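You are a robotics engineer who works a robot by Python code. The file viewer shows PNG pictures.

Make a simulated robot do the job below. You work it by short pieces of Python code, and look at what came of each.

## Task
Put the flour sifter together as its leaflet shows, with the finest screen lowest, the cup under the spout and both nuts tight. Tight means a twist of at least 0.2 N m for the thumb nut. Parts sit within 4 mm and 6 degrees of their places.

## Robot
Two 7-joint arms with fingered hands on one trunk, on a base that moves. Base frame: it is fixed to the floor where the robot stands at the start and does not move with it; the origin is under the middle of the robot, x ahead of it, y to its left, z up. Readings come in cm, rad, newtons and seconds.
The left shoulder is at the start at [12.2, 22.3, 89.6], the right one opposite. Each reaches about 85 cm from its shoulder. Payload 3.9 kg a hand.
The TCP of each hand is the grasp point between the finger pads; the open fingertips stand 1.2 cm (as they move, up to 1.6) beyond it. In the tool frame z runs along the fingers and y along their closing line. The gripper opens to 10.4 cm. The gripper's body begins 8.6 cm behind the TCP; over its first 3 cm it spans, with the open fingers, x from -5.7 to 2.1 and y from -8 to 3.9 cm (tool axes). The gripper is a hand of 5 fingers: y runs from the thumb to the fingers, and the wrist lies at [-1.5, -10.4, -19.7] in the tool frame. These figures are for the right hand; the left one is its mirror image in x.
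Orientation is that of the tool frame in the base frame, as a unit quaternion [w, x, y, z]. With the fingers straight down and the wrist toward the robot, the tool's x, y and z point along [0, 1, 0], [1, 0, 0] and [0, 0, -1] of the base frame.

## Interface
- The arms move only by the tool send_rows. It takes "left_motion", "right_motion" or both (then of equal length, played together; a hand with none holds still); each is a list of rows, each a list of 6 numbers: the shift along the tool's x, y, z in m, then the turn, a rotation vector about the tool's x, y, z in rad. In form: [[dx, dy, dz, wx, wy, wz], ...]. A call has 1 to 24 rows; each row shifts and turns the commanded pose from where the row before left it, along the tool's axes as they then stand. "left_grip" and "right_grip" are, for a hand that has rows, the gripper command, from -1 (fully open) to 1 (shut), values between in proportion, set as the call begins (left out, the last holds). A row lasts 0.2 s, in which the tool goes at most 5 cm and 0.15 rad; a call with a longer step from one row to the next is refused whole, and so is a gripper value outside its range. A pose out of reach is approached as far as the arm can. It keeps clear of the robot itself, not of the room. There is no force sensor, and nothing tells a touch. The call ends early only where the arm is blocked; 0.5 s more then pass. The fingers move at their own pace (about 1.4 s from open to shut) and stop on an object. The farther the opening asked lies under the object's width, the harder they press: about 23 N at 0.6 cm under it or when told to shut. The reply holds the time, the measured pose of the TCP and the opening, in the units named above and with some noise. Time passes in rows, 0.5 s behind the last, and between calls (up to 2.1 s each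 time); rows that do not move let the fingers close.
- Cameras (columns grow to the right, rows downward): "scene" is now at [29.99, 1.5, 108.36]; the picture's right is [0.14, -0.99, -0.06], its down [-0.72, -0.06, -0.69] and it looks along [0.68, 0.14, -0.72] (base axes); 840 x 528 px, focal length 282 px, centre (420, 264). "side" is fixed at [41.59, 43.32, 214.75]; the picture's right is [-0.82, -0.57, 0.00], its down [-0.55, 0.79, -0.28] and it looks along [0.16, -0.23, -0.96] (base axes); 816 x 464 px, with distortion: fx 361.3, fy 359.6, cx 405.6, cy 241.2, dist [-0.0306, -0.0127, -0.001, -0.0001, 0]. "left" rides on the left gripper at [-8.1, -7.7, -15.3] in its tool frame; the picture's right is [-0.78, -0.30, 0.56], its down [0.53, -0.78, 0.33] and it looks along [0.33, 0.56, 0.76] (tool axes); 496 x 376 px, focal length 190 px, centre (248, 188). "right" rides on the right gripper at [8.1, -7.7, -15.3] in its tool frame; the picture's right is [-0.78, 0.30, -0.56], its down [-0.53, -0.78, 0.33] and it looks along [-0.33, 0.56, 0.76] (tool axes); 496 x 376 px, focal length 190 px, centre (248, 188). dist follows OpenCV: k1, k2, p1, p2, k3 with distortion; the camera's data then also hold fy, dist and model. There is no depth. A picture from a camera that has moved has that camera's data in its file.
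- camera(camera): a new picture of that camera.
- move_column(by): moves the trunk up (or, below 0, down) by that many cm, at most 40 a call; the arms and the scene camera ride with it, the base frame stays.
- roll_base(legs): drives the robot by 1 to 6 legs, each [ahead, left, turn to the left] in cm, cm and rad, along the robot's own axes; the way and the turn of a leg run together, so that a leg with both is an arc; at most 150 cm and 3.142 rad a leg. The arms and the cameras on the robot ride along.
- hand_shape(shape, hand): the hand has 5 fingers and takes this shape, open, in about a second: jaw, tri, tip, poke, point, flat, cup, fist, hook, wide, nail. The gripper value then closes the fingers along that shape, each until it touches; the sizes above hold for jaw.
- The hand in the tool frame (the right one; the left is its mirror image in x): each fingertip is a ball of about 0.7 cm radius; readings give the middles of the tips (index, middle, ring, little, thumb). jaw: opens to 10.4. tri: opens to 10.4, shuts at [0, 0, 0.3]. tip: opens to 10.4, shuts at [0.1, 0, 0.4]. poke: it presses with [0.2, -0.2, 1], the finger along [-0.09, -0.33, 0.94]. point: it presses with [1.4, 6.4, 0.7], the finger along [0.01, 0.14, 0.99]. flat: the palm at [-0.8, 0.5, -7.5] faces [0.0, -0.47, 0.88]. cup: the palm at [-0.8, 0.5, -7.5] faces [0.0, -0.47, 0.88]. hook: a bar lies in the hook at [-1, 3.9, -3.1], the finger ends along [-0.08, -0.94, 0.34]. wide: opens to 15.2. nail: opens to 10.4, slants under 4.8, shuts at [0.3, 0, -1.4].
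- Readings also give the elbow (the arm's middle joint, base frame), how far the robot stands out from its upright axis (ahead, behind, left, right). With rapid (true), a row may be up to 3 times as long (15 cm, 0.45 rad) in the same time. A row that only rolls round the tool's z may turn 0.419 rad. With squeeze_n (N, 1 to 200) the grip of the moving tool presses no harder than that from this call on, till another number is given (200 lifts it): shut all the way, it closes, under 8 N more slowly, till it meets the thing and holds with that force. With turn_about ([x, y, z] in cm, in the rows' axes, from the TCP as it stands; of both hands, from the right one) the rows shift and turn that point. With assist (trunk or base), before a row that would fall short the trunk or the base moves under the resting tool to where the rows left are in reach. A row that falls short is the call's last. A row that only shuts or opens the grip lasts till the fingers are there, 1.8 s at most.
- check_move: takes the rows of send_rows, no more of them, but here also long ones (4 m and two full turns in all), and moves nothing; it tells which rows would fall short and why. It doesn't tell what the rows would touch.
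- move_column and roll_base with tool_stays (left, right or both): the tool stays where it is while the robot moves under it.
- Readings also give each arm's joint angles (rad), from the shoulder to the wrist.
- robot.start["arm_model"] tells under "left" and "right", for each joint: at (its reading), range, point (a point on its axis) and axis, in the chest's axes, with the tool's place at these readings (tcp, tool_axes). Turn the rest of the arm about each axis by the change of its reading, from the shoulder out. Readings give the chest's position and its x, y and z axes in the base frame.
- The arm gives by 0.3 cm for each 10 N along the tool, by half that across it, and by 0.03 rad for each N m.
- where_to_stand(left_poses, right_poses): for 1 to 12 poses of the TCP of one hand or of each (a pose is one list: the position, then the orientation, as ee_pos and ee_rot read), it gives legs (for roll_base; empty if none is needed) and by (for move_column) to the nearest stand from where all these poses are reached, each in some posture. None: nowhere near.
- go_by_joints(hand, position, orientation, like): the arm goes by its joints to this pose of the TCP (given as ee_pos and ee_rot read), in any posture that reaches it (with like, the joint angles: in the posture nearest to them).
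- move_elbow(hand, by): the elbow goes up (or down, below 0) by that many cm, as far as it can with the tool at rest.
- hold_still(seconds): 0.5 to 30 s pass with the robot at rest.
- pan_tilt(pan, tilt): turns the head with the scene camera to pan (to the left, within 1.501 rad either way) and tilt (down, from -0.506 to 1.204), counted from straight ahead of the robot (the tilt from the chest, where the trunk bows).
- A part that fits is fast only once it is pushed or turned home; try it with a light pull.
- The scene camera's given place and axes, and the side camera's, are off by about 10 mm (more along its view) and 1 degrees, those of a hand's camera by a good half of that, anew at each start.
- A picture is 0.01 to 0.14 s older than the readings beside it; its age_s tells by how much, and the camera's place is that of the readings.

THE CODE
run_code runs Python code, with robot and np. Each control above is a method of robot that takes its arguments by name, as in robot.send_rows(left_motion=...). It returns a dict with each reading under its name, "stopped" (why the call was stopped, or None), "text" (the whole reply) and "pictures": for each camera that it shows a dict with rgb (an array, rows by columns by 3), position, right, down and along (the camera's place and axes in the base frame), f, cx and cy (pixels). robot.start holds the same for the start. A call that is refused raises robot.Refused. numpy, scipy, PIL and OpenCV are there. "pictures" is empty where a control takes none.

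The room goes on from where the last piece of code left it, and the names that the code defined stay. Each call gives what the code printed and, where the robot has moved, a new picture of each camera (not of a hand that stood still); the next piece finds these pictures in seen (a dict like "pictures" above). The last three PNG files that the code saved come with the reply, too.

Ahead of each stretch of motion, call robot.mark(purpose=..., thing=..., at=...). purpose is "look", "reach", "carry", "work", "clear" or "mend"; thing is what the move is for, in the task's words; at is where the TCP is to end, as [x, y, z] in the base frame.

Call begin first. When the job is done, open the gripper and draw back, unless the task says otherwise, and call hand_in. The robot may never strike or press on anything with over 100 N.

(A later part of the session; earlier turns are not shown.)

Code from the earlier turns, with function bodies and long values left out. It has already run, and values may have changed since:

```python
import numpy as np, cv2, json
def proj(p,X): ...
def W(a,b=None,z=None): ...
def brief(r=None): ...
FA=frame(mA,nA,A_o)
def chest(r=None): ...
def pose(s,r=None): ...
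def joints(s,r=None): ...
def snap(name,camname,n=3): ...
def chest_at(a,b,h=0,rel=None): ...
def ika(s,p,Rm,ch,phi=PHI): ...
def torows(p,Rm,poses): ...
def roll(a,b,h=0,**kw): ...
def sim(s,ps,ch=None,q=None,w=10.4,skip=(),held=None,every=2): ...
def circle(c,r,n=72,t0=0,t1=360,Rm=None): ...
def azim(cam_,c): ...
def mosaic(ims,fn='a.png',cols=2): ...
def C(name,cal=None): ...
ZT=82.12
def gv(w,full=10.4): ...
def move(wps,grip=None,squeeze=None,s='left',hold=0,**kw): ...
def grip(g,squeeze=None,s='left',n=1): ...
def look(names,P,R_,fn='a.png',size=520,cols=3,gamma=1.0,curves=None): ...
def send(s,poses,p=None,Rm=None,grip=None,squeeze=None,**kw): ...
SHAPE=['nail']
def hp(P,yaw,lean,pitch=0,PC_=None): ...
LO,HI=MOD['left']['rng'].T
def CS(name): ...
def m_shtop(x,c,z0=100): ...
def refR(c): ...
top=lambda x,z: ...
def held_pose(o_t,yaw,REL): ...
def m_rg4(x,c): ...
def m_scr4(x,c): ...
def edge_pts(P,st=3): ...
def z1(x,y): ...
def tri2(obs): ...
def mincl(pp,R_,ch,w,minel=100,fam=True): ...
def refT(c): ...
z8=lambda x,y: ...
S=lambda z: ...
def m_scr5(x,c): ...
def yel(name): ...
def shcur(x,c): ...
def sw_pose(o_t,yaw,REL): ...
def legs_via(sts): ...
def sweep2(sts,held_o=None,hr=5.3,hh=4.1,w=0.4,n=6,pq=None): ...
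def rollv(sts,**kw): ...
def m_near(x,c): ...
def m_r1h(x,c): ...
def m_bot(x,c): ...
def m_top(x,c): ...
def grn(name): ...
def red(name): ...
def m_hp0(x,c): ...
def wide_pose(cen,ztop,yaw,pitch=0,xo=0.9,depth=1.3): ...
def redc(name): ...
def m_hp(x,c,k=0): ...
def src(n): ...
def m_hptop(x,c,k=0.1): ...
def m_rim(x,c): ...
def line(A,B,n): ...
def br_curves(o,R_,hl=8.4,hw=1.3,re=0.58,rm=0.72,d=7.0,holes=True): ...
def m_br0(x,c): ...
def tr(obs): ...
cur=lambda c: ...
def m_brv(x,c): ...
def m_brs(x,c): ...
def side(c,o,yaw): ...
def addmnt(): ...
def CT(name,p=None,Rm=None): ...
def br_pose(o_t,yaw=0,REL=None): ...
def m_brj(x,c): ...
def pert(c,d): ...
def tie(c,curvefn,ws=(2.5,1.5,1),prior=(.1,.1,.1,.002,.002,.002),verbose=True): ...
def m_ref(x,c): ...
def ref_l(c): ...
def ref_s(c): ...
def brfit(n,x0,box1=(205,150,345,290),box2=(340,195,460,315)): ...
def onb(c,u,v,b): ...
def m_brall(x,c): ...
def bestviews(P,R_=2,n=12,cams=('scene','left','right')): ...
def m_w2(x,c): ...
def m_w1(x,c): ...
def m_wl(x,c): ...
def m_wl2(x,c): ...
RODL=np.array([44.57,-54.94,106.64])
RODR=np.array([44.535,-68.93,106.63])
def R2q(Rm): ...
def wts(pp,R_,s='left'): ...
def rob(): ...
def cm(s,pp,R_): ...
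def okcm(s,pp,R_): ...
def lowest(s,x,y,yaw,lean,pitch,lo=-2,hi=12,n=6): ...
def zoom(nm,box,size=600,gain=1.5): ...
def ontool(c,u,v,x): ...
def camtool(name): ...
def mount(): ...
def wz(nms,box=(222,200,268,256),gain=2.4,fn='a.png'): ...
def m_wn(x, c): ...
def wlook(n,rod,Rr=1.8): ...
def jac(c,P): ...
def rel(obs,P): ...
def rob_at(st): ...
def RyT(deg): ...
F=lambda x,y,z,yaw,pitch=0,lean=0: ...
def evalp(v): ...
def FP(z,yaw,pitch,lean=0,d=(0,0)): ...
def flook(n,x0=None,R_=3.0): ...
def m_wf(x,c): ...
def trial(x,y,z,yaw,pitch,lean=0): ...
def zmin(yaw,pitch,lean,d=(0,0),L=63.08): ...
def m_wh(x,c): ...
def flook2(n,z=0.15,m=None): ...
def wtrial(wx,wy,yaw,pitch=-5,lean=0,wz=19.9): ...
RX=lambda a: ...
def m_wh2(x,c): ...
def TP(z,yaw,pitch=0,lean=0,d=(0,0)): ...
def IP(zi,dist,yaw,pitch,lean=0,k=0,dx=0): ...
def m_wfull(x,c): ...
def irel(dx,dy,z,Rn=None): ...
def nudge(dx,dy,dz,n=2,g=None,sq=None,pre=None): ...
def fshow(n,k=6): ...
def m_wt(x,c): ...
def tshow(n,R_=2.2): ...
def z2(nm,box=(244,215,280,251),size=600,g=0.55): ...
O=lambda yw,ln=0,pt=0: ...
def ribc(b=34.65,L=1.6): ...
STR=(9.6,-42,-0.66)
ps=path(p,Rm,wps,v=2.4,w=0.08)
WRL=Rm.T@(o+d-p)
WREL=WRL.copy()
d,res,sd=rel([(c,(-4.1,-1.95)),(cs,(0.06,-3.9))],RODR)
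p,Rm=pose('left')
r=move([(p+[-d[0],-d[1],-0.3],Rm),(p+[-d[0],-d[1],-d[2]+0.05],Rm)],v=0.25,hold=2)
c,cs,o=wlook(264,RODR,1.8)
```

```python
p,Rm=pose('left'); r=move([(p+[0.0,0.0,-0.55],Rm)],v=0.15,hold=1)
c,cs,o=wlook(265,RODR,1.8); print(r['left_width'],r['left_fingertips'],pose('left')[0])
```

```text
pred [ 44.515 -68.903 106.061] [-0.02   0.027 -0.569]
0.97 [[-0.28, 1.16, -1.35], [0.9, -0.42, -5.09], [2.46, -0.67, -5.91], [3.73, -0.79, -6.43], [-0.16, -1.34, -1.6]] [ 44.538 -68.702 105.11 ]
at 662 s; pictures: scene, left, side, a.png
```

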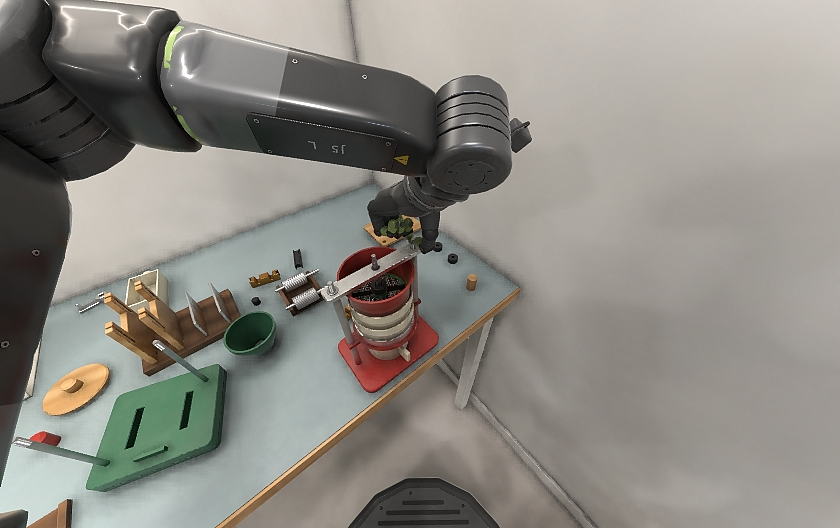

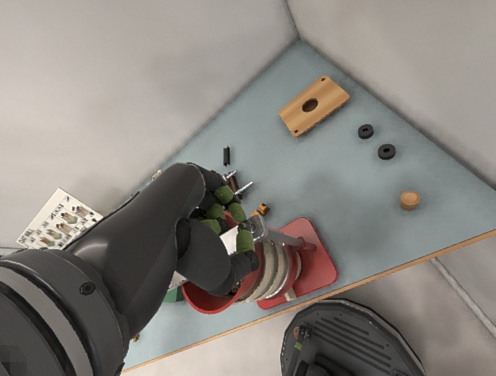

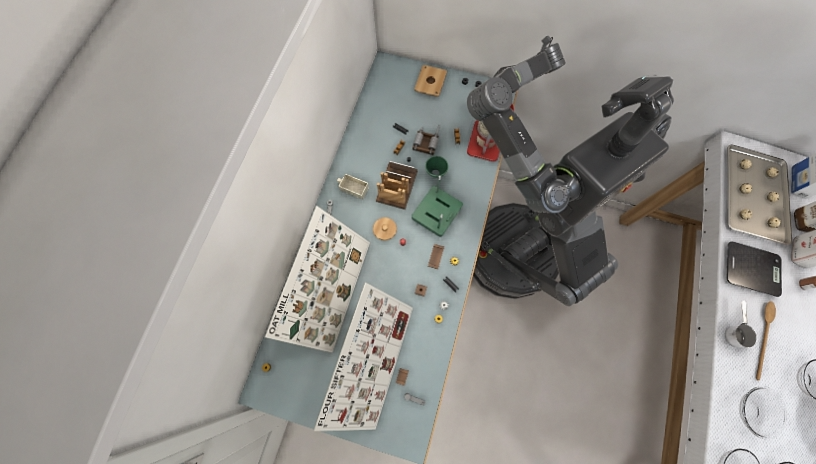

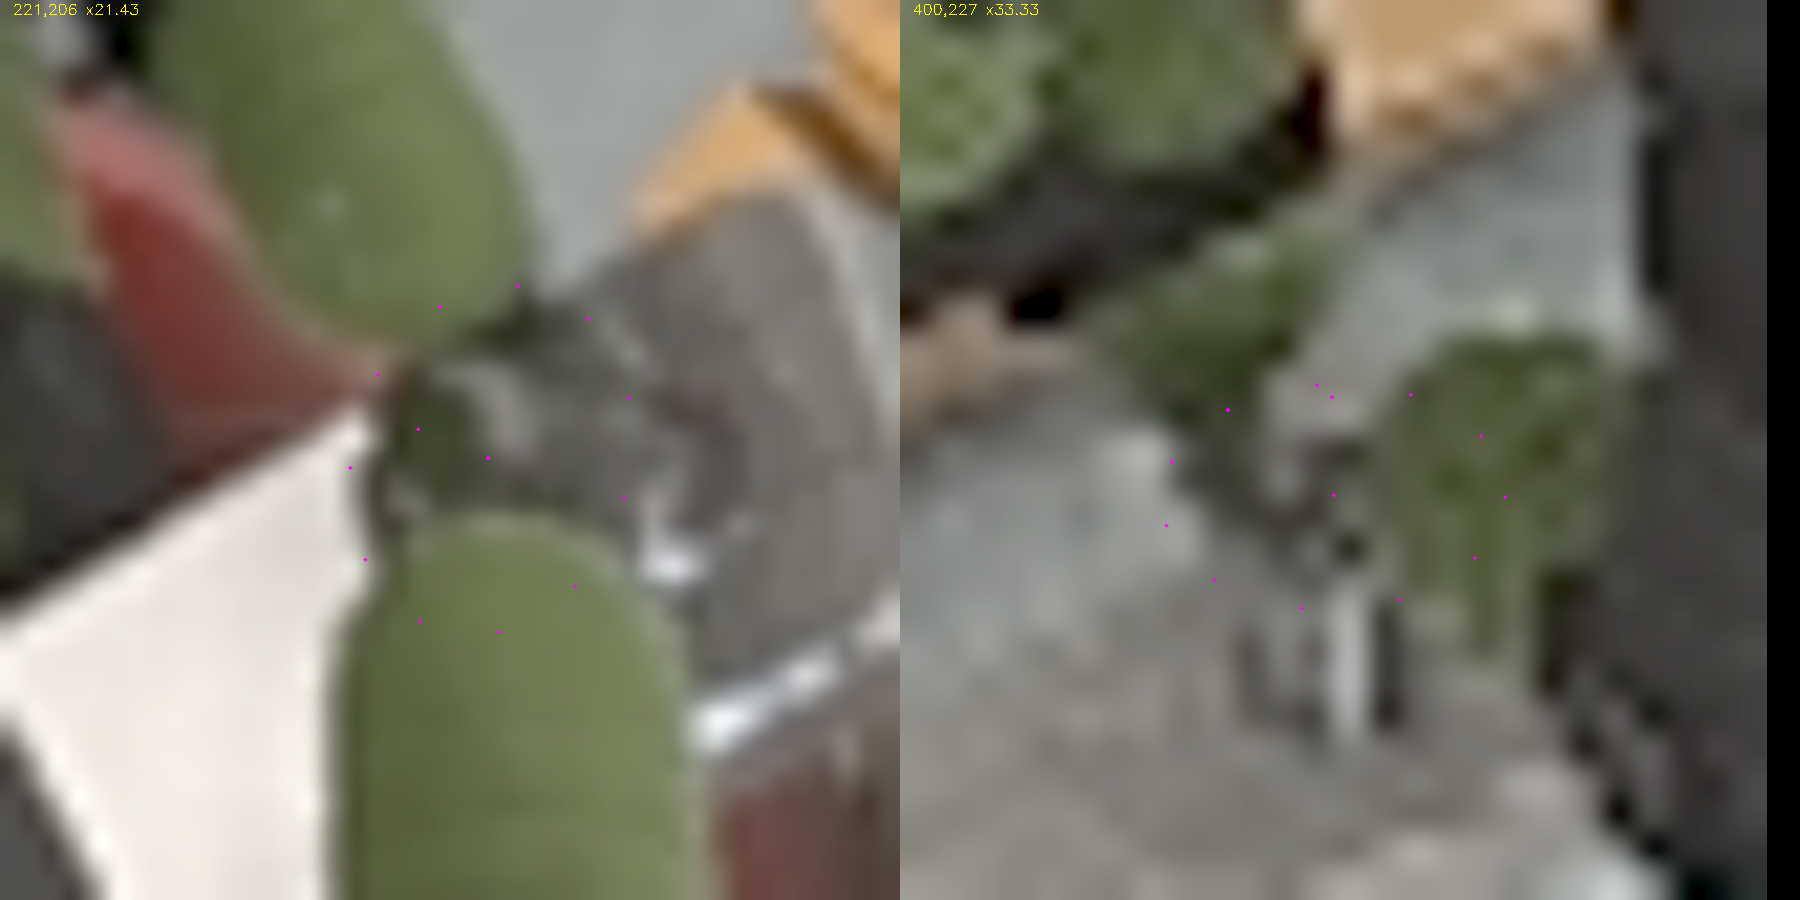

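```python
p,Rm=pose('left'); r=move([(np.r_[p[:2],104.28],Rm)],v=0.22,hold=1); print(pose('left')[0],r['left_width'])
robot.mark(purpose='clear',thing='washer',at=W(p[0],p[1]+1,110).tolist())
r=grip(gv(2.2),squeeze=10); p,Rm=pose('left')
r=move([(p+[0,0,3],Rm),(p+[0.3,1.0,6],Rm)],v=1.4)
snap('l266','left',8); snap('s266','scene',8); c=CT('l266'); cs=CS('s266')
look([c,cs],RODR-[0,0,1.2],3,size=800,cols=2,gamma=0.8,curves=lambda c:[circle(np.r_[RODR[:2],104.97],0.8,12)])
```

```text
[ 44.542 -68.692 104.31 ] 0.97
width 2.16 [[-0.15, 1.86, -1.27], [0.98, -0.4, -4.69], [2.48, -0.76, -5.62], [3.61, -0.81, -6.21], [-0.25, -1.86, -1.44]]
at 666 s; pictures: scene, left, side, a.png
```

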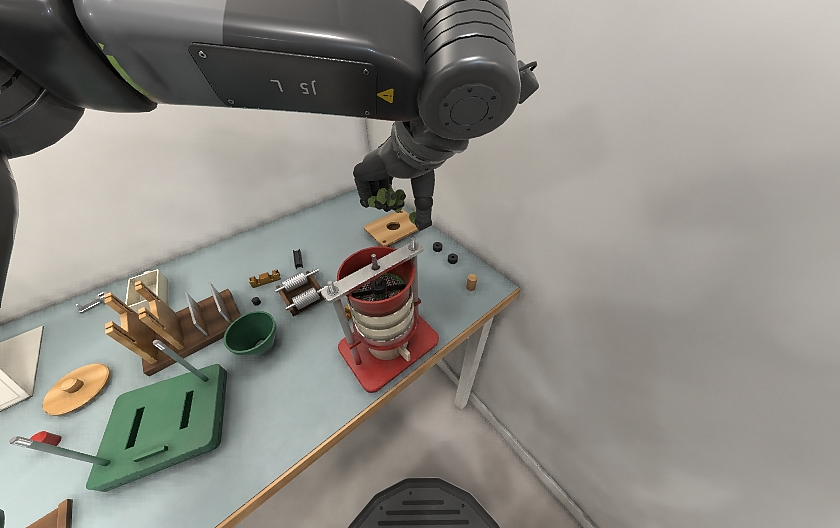

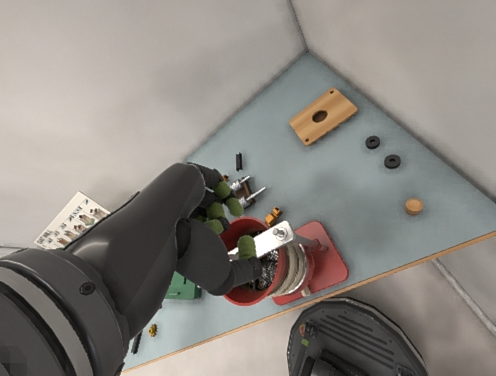

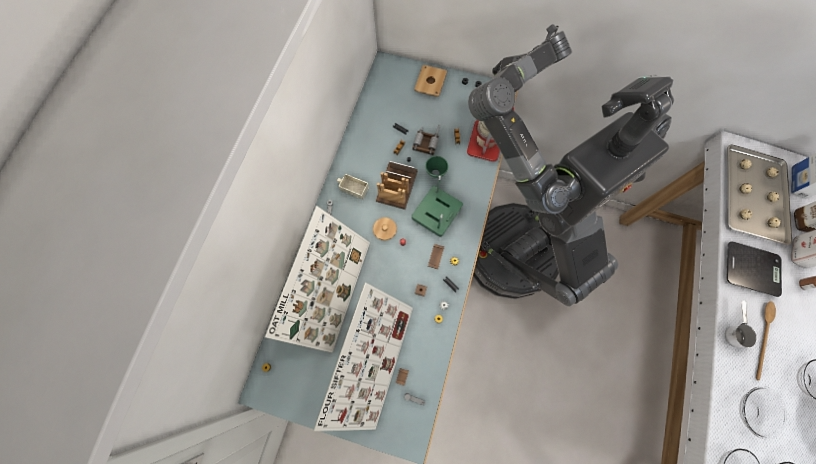

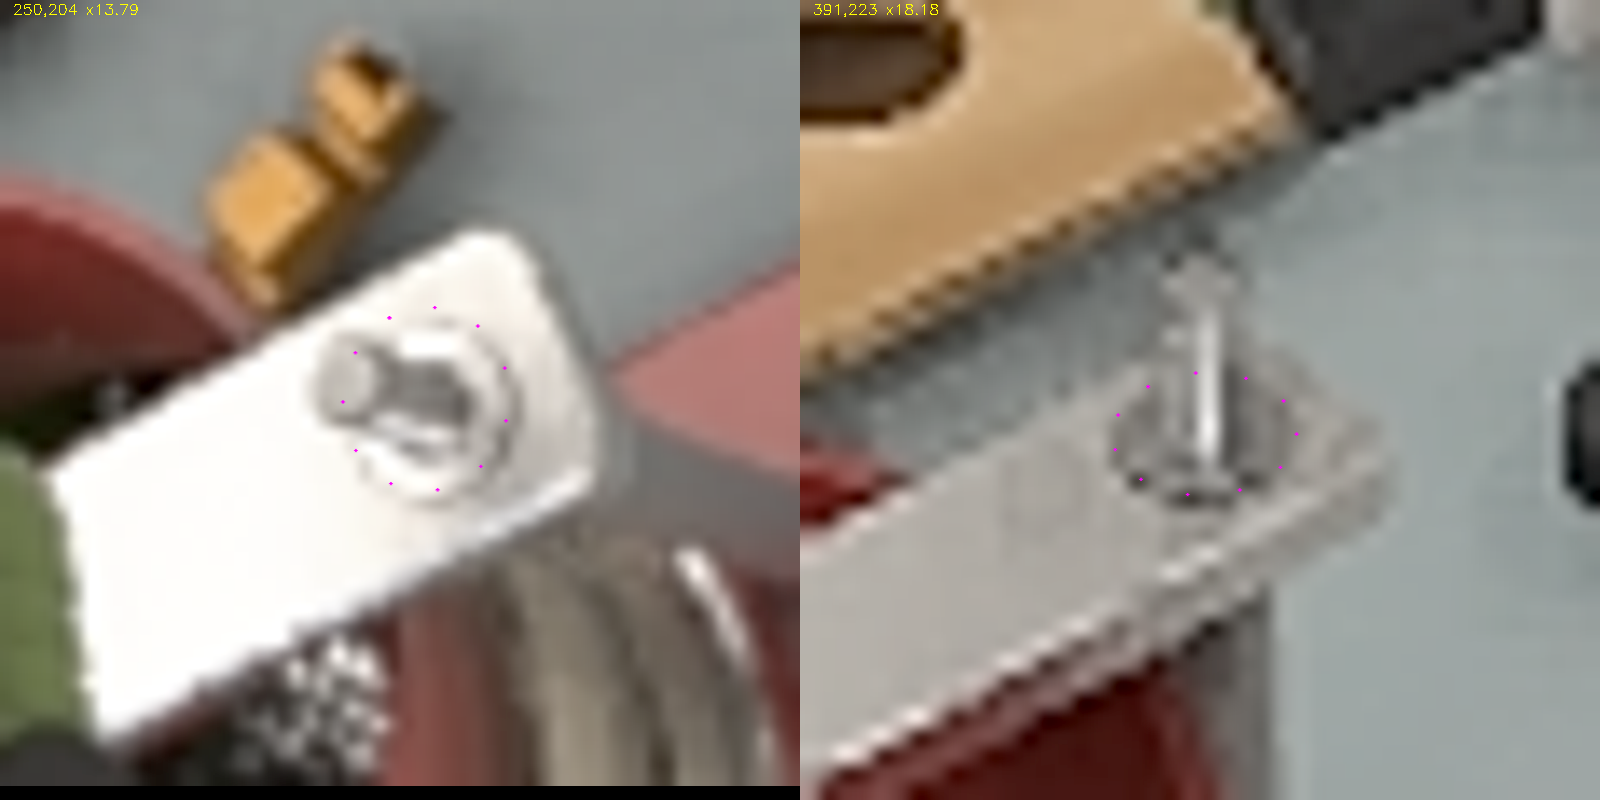

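```python
def leafv(name,u0,u1,v0,v1,ppc=55):
    c=C(name); U,V=np.meshgrid(np.arange(u0,u1,1/ppc),np.arange(v0,v1,1/ppc)); P=FA[0]+U[...,None]*FA[1]+V[...,None]*FA[2]
    uv=proj(c,P.reshape(-1,3)).reshape(*U.shape,2).astype(np.float32)-0.5
    im=cv2.remap(c['rgb'],uv[...,0],uv[...,1],cv2.INTER_CUBIC); im=np.clip(255*(im/255.)**0.8*1.1,0,255).astype(np.uint8); cv2.putText(im,name,(4,14),0,0.5,(255,0,255),1); return im
for u,v in ((6,27),(13,27),(23,27),(38,27)): print(u,v,bestviews(FA[0]+u*FA[1]+v*FA[2],n=14))
```

```text
6 27 [(10.9, 'L3', 29, -139), (9.1, 'L2b', 38, -135), (9.1, 'L2', 38, -135), (8.8, 'l165', 29, -87), (8.7, 'l166', 29, -87), (8.6, 'l168', 30, -86), (8.6, 'l167', 30, -86), (8.4, 'l164', 34, -87), (7.9, 'l259', 25, -86), (7.8, 'l104', 36, -124), (7.6, 'l258', 26, -86), (7.6, 'l105', 37, -124), (7.5, 'l260', 28, -87), (7.4, 'l256', 29, -86)]
13 27 [(10.9, 'l165', 40, -85), (10.9, 'L3', 32, -149), (10.7, 'l166', 39, -84), (10.5, 'l168', 41, -84), (10.5, 'l167', 41, -84), (10.1, 'l164', 46, -85), (10.1, 'l104', 44, -138), (9.7, 'l105', 46, -138), (9.5, 'l259', 32, -85), (9.3, 'L2b', 43, -147), (9.3, 'L2', 43, -147), (9.1, 'l258', 34, -84), (8.9, 'l260', 36, -86), (8.8, 'l256', 37, -85)]
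23 27 [(16.4, 'l165', 70, -70), (16.1, 'l166', 69, -69), (15.6, 'l168', 70, -68), (15.6, 'l167', 70, -68), (14.4, 'l164', 75, -66), (13.5, 'l259', 54, -77), (12.7, 'l258', 56, -76), (12.4, 'l260', 57, -79), (12.2, 'l256', 59, -77), (12.2, 'l161', 59, -98), (12.1, 'l160', 59, -98), (11.4, 'l162', 62, -99), (11.0, 'l257', 61, -77), (11.0, 'l159', 65, -94)]
38 27 [(12.9, 'l169', 76, -94), (11.3, 'l65', 61, -131), (11.1, 'l70', 60, -127), (11.1, 'l66', 60, -127), (11.0, 'L3', 34, 156), (10.3, 'L2b', 45, 149), (10.3, 'L2', 45, 149), (8.8, 'sc0b', 28, -136), (8.8, 'sc0', 28, -136), (8.4, 'l106', 81, -174), (8.2, 'l71', 65, -125), (7.6, 'l113', 35, -79), (7.6, 'l112', 35, -78), (6.9, 'L1', 35, -147)]
at 666 s; pictures: none, as the robot has not moved
```

```python
mosaic([leafv('L3',1,24,19,33,ppc=75)],'a.png',1); mosaic([leafv('L3',22,47,9,33,ppc=60)],'b.png',1); mosaic([leafv('l104',1,24,19,33,ppc=75)],'c.png',1)
```

```text
at 666 s; pictures: a.png, b.png, c.png
```

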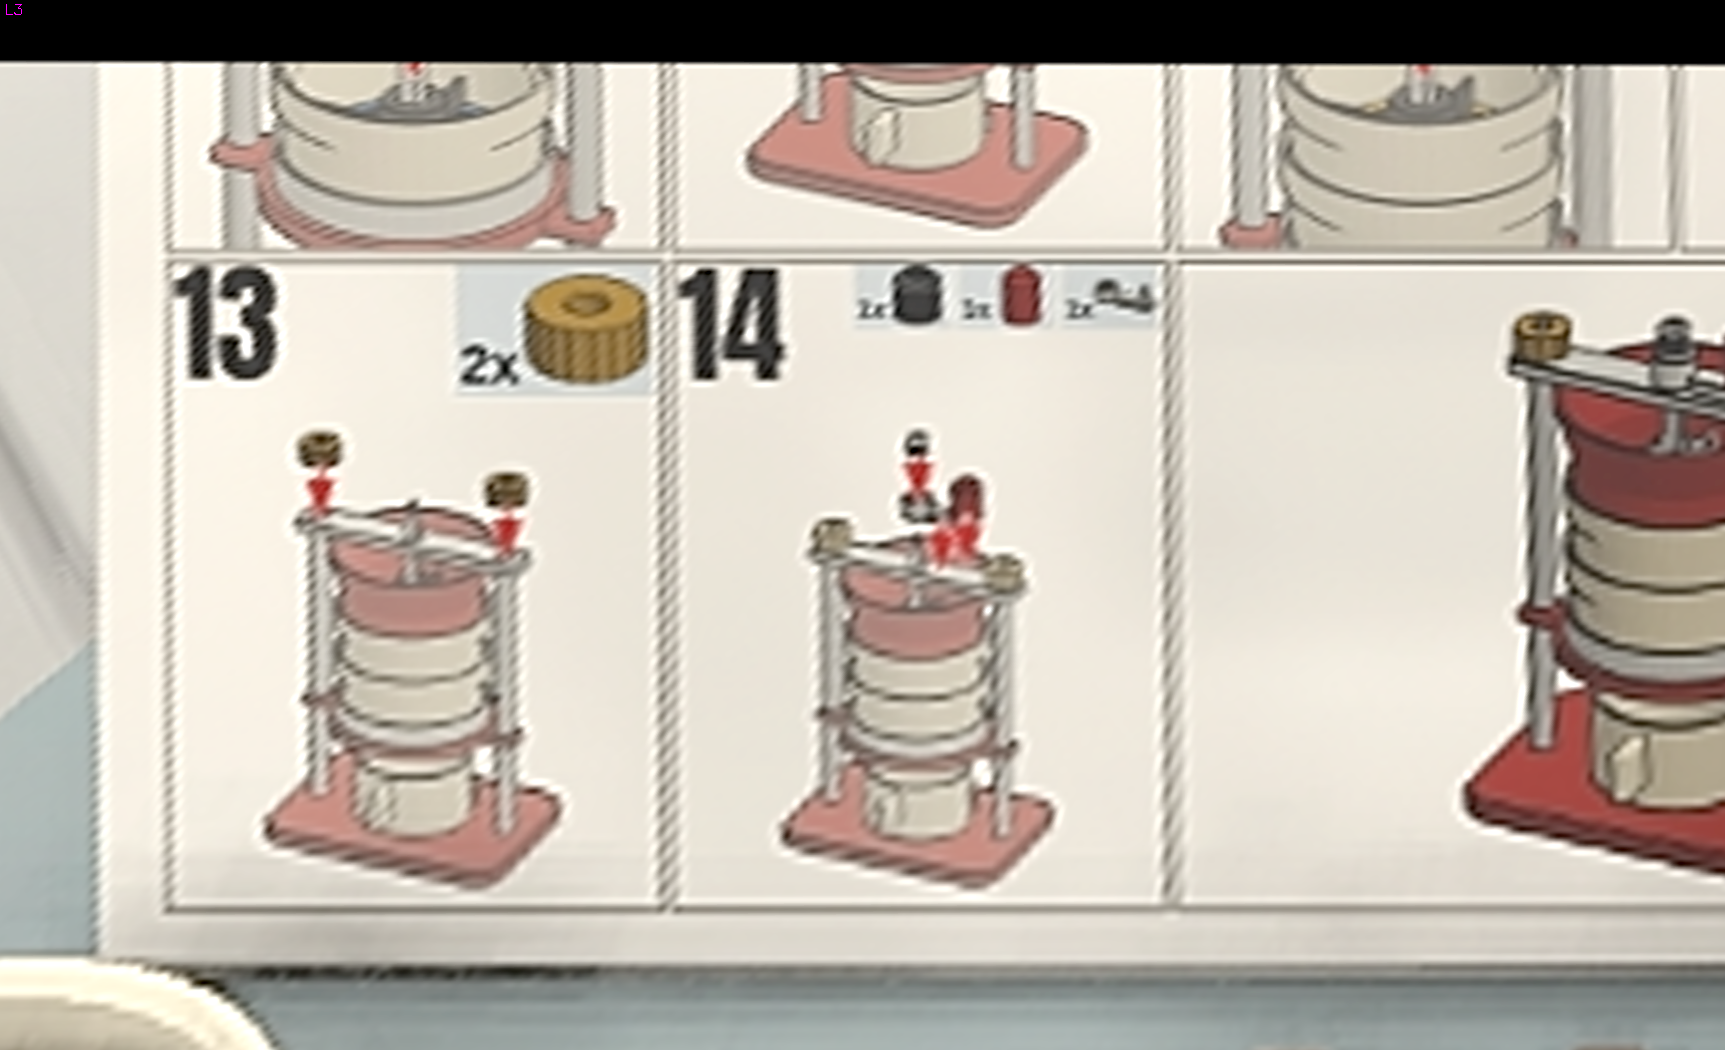

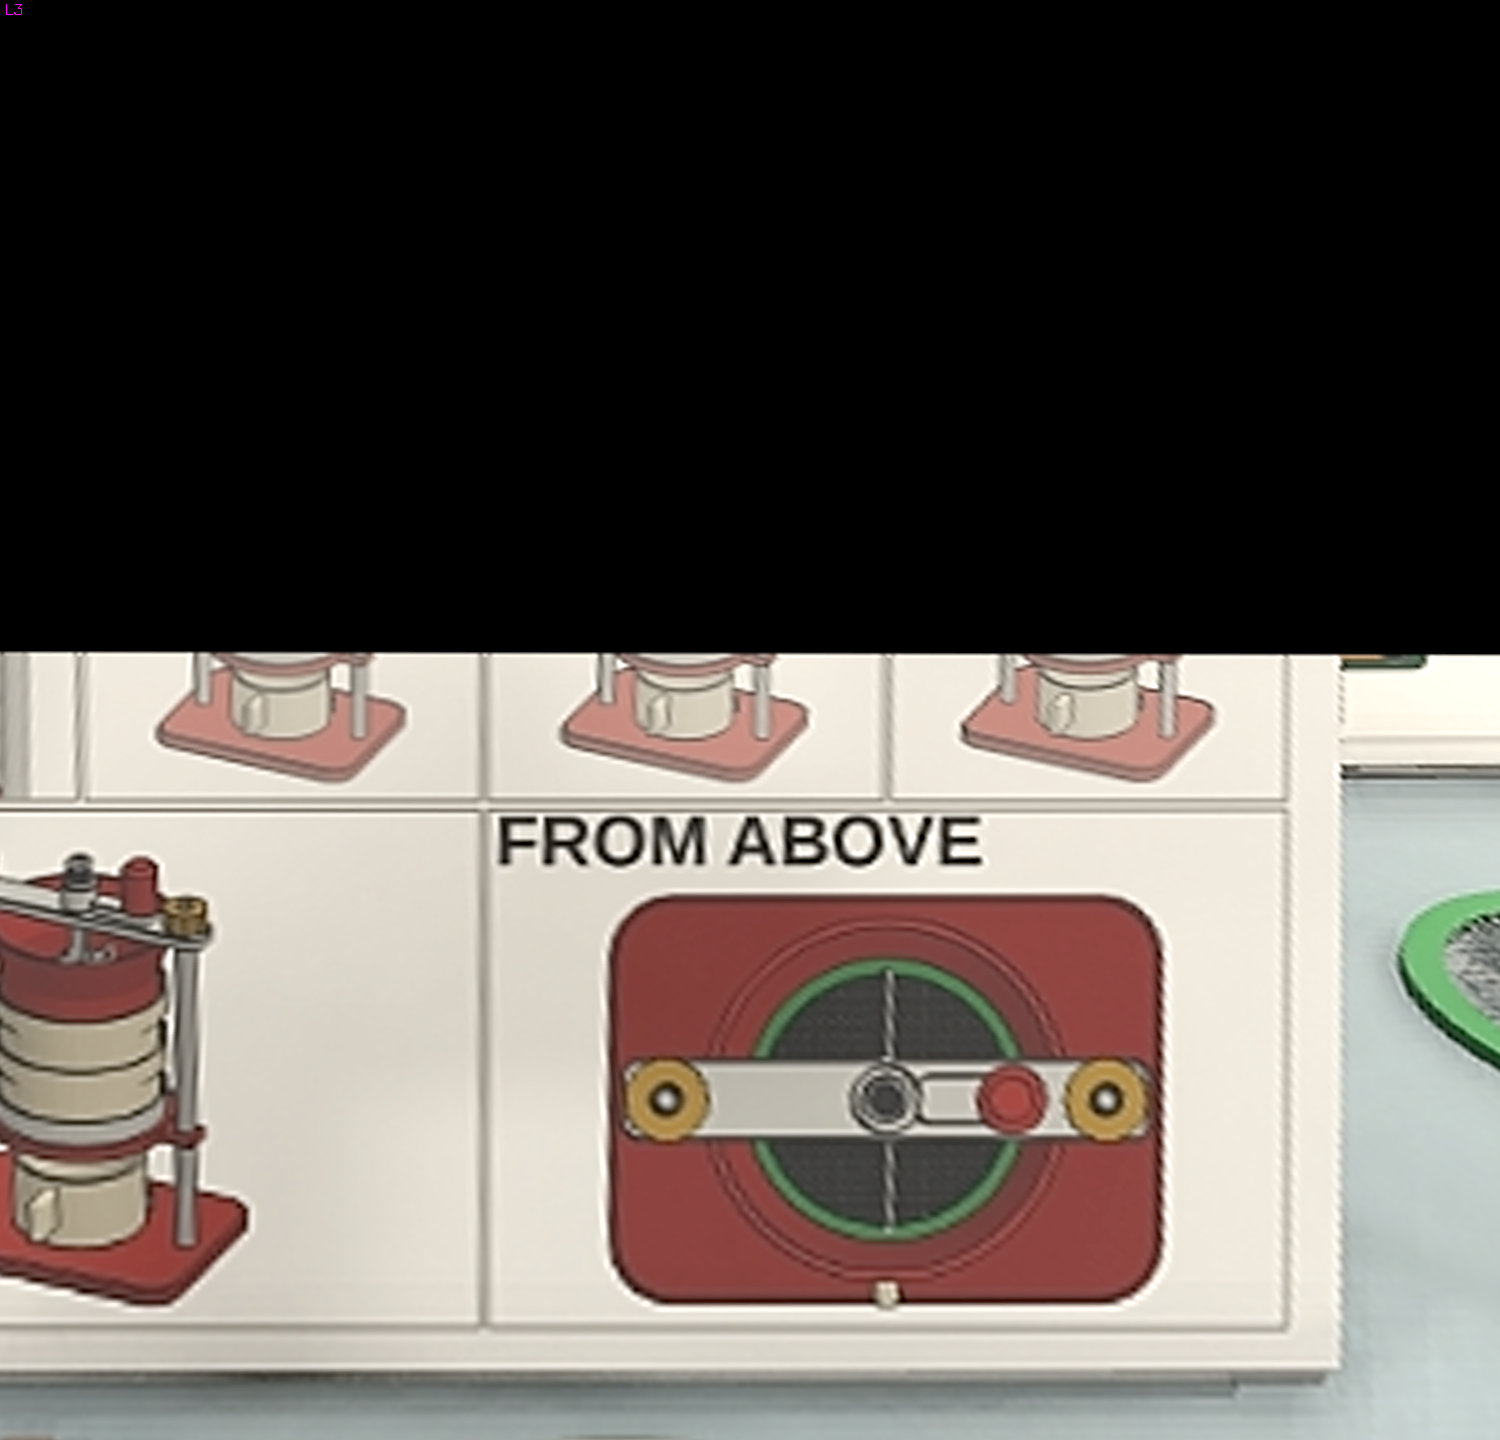

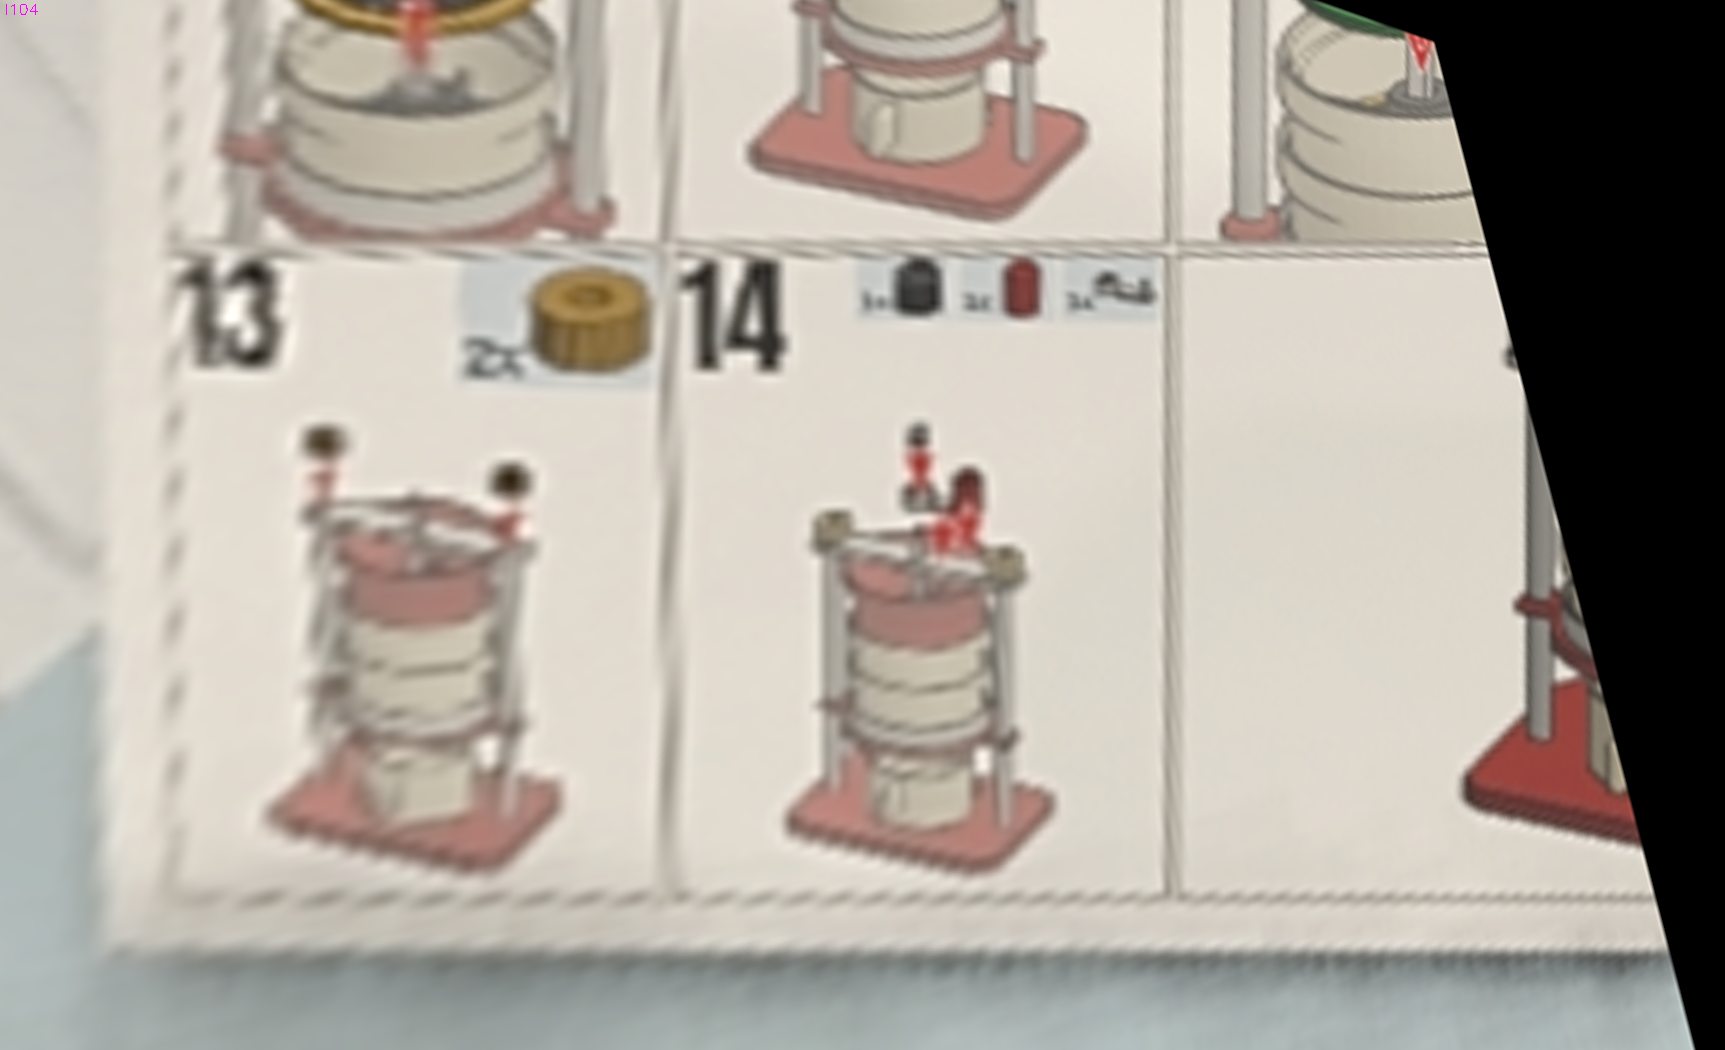

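```python
SHAPE[0]='tri'
PN=np.array([0,0,0.35])
def yawset(P,ch,pitch=0,mgmin=0.15,yaws=range(-200,161,10)):
    ok=[]
    for yw in yaws:
        pp,R_=hp(P,yw,0,pitch,PN); Q,el,mg=ika('left',pp,R_,ch)
        g=(Q[:,5]>0.3)&(Q[:,2]<0)&(el[:,2]>108)&(mg>mgmin) if len(Q) else []
        ok.append(bool(np.any(g)))
    ys=list(yaws); runs=[]; s=None
    for y_,o_ in zip(ys+[999],ok+[False]):
        if o_ and s is None: s=y_
        if not o_ and s is not None: runs.append((s,prev)); s=None
        prev=y_
    return runs
for dz in (0,11):
  for st in ((9.6,-42,-0.66),(9.6,-36,-0.66),(9.6,-30,-0.66),(12,-46,-0.9),(14,-40,-1.0),(14,-32,-1.0),(10,-48,-0.3),(4,-44,-0.66),(16,-44,-0.66)):
    ch=chest_at(*st); ch=(ch[0]+[0,0,dz],ch[1])
    print(dz,st,'L',yawset(RODL,ch),'R',yawset(RODR,ch))
print(LO,HI)
```

```text
0 (9.6, -42, -0.66) L [(-200, -110), (-90, -70), (-30, 160)] R [(-200, 60), (150, 160)]
0 (9.6, -36, -0.66) L [(-200, -110), (-90, 160)] R [(-190, 30)]
0 (9.6, -30, -0.66) L [(-200, 70), (140, 160)] R [(-160, 0)]
0 (12, -46, -0.9) L [(-200, -130), (30, 160)] R [(-200, -120), (-100, 160)]
0 (14, -40, -1.0) L [(-200, -130), (10, 160)] R [(-200, -130), (-110, 160)]
0 (14, -32, -1.0) L [(-200, -130), (-110, -90), (-40, 160)] R [(-200, -120), (-100, 50), (140, 160)]
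0 (10, -48, -0.3) L [(-200, 160)] R [(-190, 30)]
0 (4, -44, -0.66) L [(-200, -110), (-80, 160)] R [(-200, -100), (-80, 70), (160, 160)]
0 (16, -44, -0.66) L [(-200, -120), (0, 160)] R [(-200, 60), (120, 160)]
11 (9.6, -42, -0.66) L [(-200, -120), (-90, -90), (-10, 160)] R [(-200, 160)]
11 (9.6, -36, -0.66) L [(-200, -120), (-100, 160)] R [(-200, -110), (-90, 30), (160, 160)]
11 (9.6, -30, -0.66) L [(-200, 160)] R [(-170, 10)]
11 (12, -46, -0.9) L [(-200, -150), (50, 160)] R [(-200, -130), (-110, -80), (-40, 160)]
11 (14, -40, -1.0) L [(-200, -140), (30, 160)] R [(-200, -130), (-110, 160)]
11 (14, -32, -1.0) L [(-200, -130), (-110, -110), (-20, 160)] R [(-200, 90), (110, 160)]
11 (10, -48, -0.3) L [(-200, -100), (-80, -50), (-30, 160)] R [(-200, 30), (160, 160)]
11 (4, -44, -0.66) L [(-200, -110), (-80, -70), (-10, 160)] R [(-200, -110), (-90, 110), (130, 160)]
11 (16, -44, -0.66) L [(-200, -130), (10, 160)] R [(-200, -120), (-100, 160)]
[-1.152 -0.401 -2.566  0.035 -2.862 -2.007 -3.002] [2.967 2.566 2.566 2.513 2.862 2.007 3.002]
at 666 s; pictures: none, as the robot has not moved
```

```python
p,Rm=pose('left'); pp,R_=hp(RODR+[0,0,0.3],0,0,0,PN); r0=torows(p,Rm,[(pp,R_)])
for sg in (1,-1):
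    t=robot.check_move(left_motion=r0+[[0,0,0,0,0,sg*0.2]]*22)['text']; print(sg,t[:700],'\n')
ps=[hp(RODR+[0,0,0.3],y,0,0,PN) for y in range(0,-240,-12)]; sim('left',ps,w=2.5,skip=('rodR','bridge'),every=2)
ps=[hp(RODR+[0,0,0.3],y,0,0,PN) for y in range(0,90,12)]; sim('left',ps,w=2.5,skip=('rodR','bridge'),every=2)
```

```text
1 left hand would fall short: row 11, 12, 13, 14, 15, 16, 17, 18, 19, 20, 21, 22, 23 (row 11: joint 7 at its end (1 is at the shoulder); short by 0.0 cm and 0.192 rad; another posture of the arm reaches the last pose; with assist the robot looks for a place from which the rows are in reach)
left fingertips at the last pose, as now bent (base frame): [[63.2, -49.6, 108.5], [63.7, -52.1, 111.9], [62.6, -53.3, 112.7], [61.7, -54.0, 113.4], [65.4, -52.7, 108.7]] 

-1 every row is in reach
left fingertips at the last pose, as now bent (base frame): [[64.0, -53.1, 108.5], [65.1, -50.8, 111.9], [66.7, -50.5, 112.7], [67.8, -50.4, 113.4], [63.9, -49.3, 108.7]] 

0 [ 45. -69. 107.] [ 2.14  0.14 -1.77  1.71 -1.61  1.76 -0.99]  el [ 49. -41. 131.] 2.5 little-shaft
2 [ 45. -69. 107.] [ 2.13  0.28 -1.74  1.86 -1.74  1.56 -1.32]  el [ 51. -38. 131.] 2.6 thumb-hopper
4 [ 45. -69. 107.] [ 2.09  0.42 -1.71  1.94 -1.79  1.34 -1.72]  el [ 54. -34. 129.] 2.5 thumb-hopper
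6 [ 45. -69. 107.] [ 2.02  0.53 -1.66  1.93 -1.71  1.13 -2.22]  el [ 55. -31. 127.] 2.5 thumb-hopper
8 [ 45. -69. 107.] [ 1.93  0.58 -1.59  1.84 -1.47  1.03 -2.82]  el [ 56. -30. 124.] 2.5 thumb-hopper
9 [ 45. -69. 107.] [ 1.55  0.63 -1.12  1.79 -1.58  1.3  -3.  ] ERR0.230 el [ 58. -29. 114.] 2.5 thumb-hopper
10 [ 45. -69. 107.] [ 1.42  0.92 -1.12  1.82 -1.42  1.15 -3.  ] ERR0.807 el [ 57. -19. 112.] 2.5 thumb-hopper
11 [ 45. -69. 107.] [ 0.76  0.78 -0.38  1.84 -1.55  1.52 -3.  ] ERR1.208 el [ 52. -19.  98.] -5.7 upper-grodL
12 [ 45. -69. 107.] [ 0.66  0.74 -0.47  1.73 -1.31  1.56 -3.  ] ERR1.508 el [ 51. -19.  96.] -4.2 upper-grodL
13 [ 45. -69. 107.] [ 1.12 -0.19 -0.26  1.92 -1.69  2.01 -3.  ] ERR0.852 el [ 44. -49. 102.] -1.6 fore-rodL
14 [ 45. -69. 107.] [ 1.28  0.07 -0.56  2.04 -1.4   2.01 -3.  ] ERR0.806 el [ 50. -44. 106.] 2.7 thumb-hopper
15 [ 45. -69. 107.] [ 1.23  0.04 -0.53  2.11 -1.3   2.01 -3.  ] ERR0.933 el [ 49. -45. 104.] 2.6 index-hopper
16 [ 45. -69. 107.] [ 1.12 -0.04 -0.45  2.19 -1.2   2.01 -3.  ] ERR1.070 el [ 47. -46. 101.] 1.5 fore-rodL
17 [ 45. -69. 107.] [ 1.12 -0.12 -0.42  2.21 -1.01  2.01 -3.  ] ERR1.174 el [ 45. -48. 101.] -0.2 upper-rodL
18 [ 45. -69. 107.] [ 1.1  -0.25 -0.35  2.23 -0.75  2.01 -3.  ] ERR1.265 el [ 42. -50. 101.] -1.9 upper-rodL
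19 [ 45. -69. 107.] [ 1.07 -0.4  -0.25  2.28 -0.36  2.01 -3.  ] ERR1.322 el [ 37. -53. 101.] -0.6 upper-hopper
0 [ 45. -69. 107.] [ 2.14  0.14 -1.77  1.71 -1.61  1.76 -0.99]  el [ 49. -41. 131.] 2.5 little-shaft
2 [ 45. -69. 107.] [ 2.13  0.03 -1.8   1.52 -1.45  1.92 -0.7 ]  el [ 47. -45. 131.] 1.6 little-shaft
4 [ 45. -69. 107.] [ 2.13 -0.07 -1.89  1.3  -1.24  2.01 -0.43]  el [ 45. -47. 131.] 2.4 little-shaft
6 [ 45. -69. 107.] [ 2.18 -0.17 -2.09  1.09 -0.91  2.01 -0.21]  el [ 42. -49. 132.] 2.4 index-hopper
7 [ 45. -69. 107.] [ 2.2  -0.21 -2.21  0.99 -0.73  2.01 -0.1 ]  el [ 41. -49. 132.] 2.4 index-hopper
at 666 s; pictures: scene, side
```

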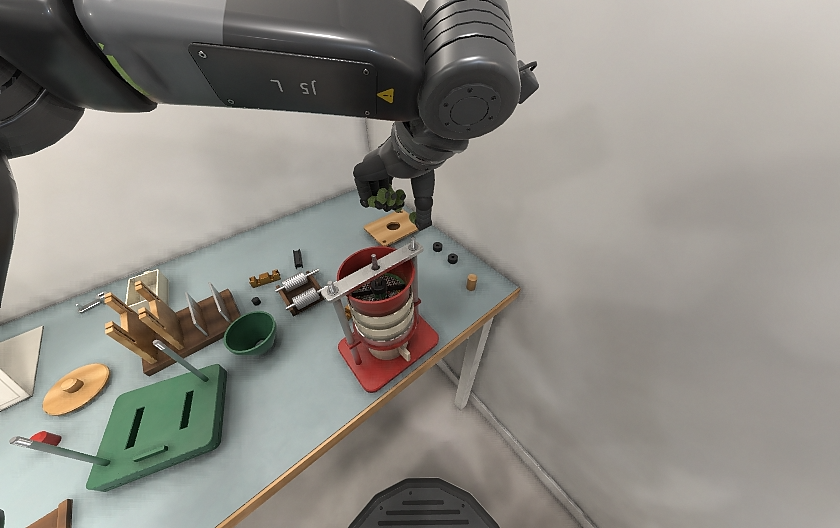

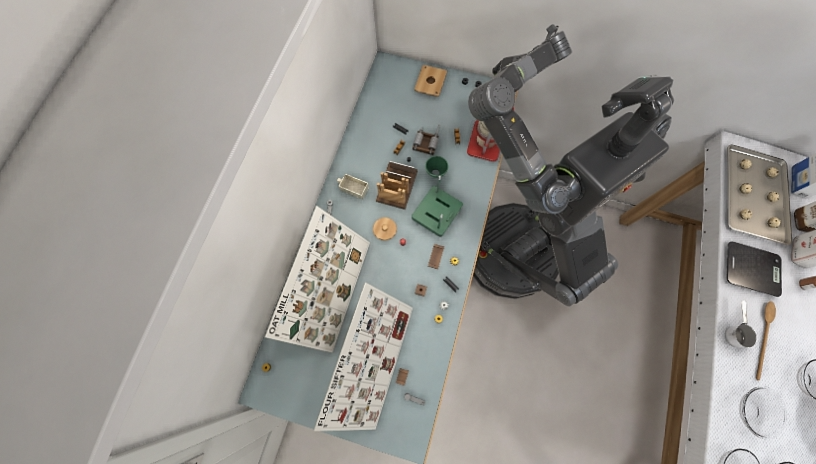

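```python
print(bestviews([45,14.3,83],n=10))
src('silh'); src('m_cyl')
def m_nut(x,c):
    o=np.array([x[0],x[1],ZT+x[3]]); R=x[2]; az=azim(c,o)
    return [circle(o,R,36),circle(o,0.42,14),circle([x[0],x[1],ZT],R,14,az-70,az+70)]
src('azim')
for yw in range(-60,181,20):
    pp,R_=hp([45,14.3,83.15],yw,0,0,PN); print(yw,mincl(pp,R_,chest(),4.0,minel=90))
```

```text
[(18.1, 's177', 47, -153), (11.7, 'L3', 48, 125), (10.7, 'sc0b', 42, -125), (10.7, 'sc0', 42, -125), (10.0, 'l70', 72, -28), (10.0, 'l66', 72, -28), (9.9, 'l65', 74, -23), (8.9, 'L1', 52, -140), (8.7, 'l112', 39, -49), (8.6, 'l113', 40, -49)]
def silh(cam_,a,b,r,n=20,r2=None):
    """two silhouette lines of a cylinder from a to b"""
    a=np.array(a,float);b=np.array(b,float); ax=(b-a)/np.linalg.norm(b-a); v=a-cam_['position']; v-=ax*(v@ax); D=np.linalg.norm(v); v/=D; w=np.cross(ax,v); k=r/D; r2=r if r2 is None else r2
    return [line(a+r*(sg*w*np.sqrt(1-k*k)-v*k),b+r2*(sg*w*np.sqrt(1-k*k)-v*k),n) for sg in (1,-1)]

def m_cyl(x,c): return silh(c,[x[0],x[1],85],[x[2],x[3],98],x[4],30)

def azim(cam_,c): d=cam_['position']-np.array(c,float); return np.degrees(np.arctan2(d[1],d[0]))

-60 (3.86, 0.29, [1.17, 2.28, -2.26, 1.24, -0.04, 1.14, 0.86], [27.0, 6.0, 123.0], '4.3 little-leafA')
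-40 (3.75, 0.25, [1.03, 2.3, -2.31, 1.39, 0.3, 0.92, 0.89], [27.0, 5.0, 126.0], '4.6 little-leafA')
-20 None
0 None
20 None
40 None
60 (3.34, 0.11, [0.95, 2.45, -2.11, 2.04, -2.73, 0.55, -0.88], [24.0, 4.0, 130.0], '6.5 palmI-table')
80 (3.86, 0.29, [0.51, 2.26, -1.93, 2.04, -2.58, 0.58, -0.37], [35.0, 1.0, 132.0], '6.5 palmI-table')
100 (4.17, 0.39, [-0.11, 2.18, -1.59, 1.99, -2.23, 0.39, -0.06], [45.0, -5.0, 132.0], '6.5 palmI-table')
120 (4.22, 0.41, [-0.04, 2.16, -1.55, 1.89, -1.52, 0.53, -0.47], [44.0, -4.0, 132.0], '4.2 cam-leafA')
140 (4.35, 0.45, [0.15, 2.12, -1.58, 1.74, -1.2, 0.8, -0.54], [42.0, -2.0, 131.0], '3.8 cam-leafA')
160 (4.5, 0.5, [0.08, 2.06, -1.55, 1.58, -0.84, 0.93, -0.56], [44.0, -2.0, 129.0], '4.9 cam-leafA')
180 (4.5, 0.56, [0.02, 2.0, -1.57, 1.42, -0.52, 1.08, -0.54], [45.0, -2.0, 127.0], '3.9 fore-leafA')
at 666 s; pictures: none, as the robot has not moved
```

```python
vs=['s177','L3','sc0b','l70','l65','s255']
print(tri2 and ''); 
look(vs,[45,14.3,83],3.5,size=450,cols=3,gamma=0.8,curves=lambda c:m_nut([45,14.3,1.335,1.7],c))
```

```text
at 666 s; pictures: a.png
```

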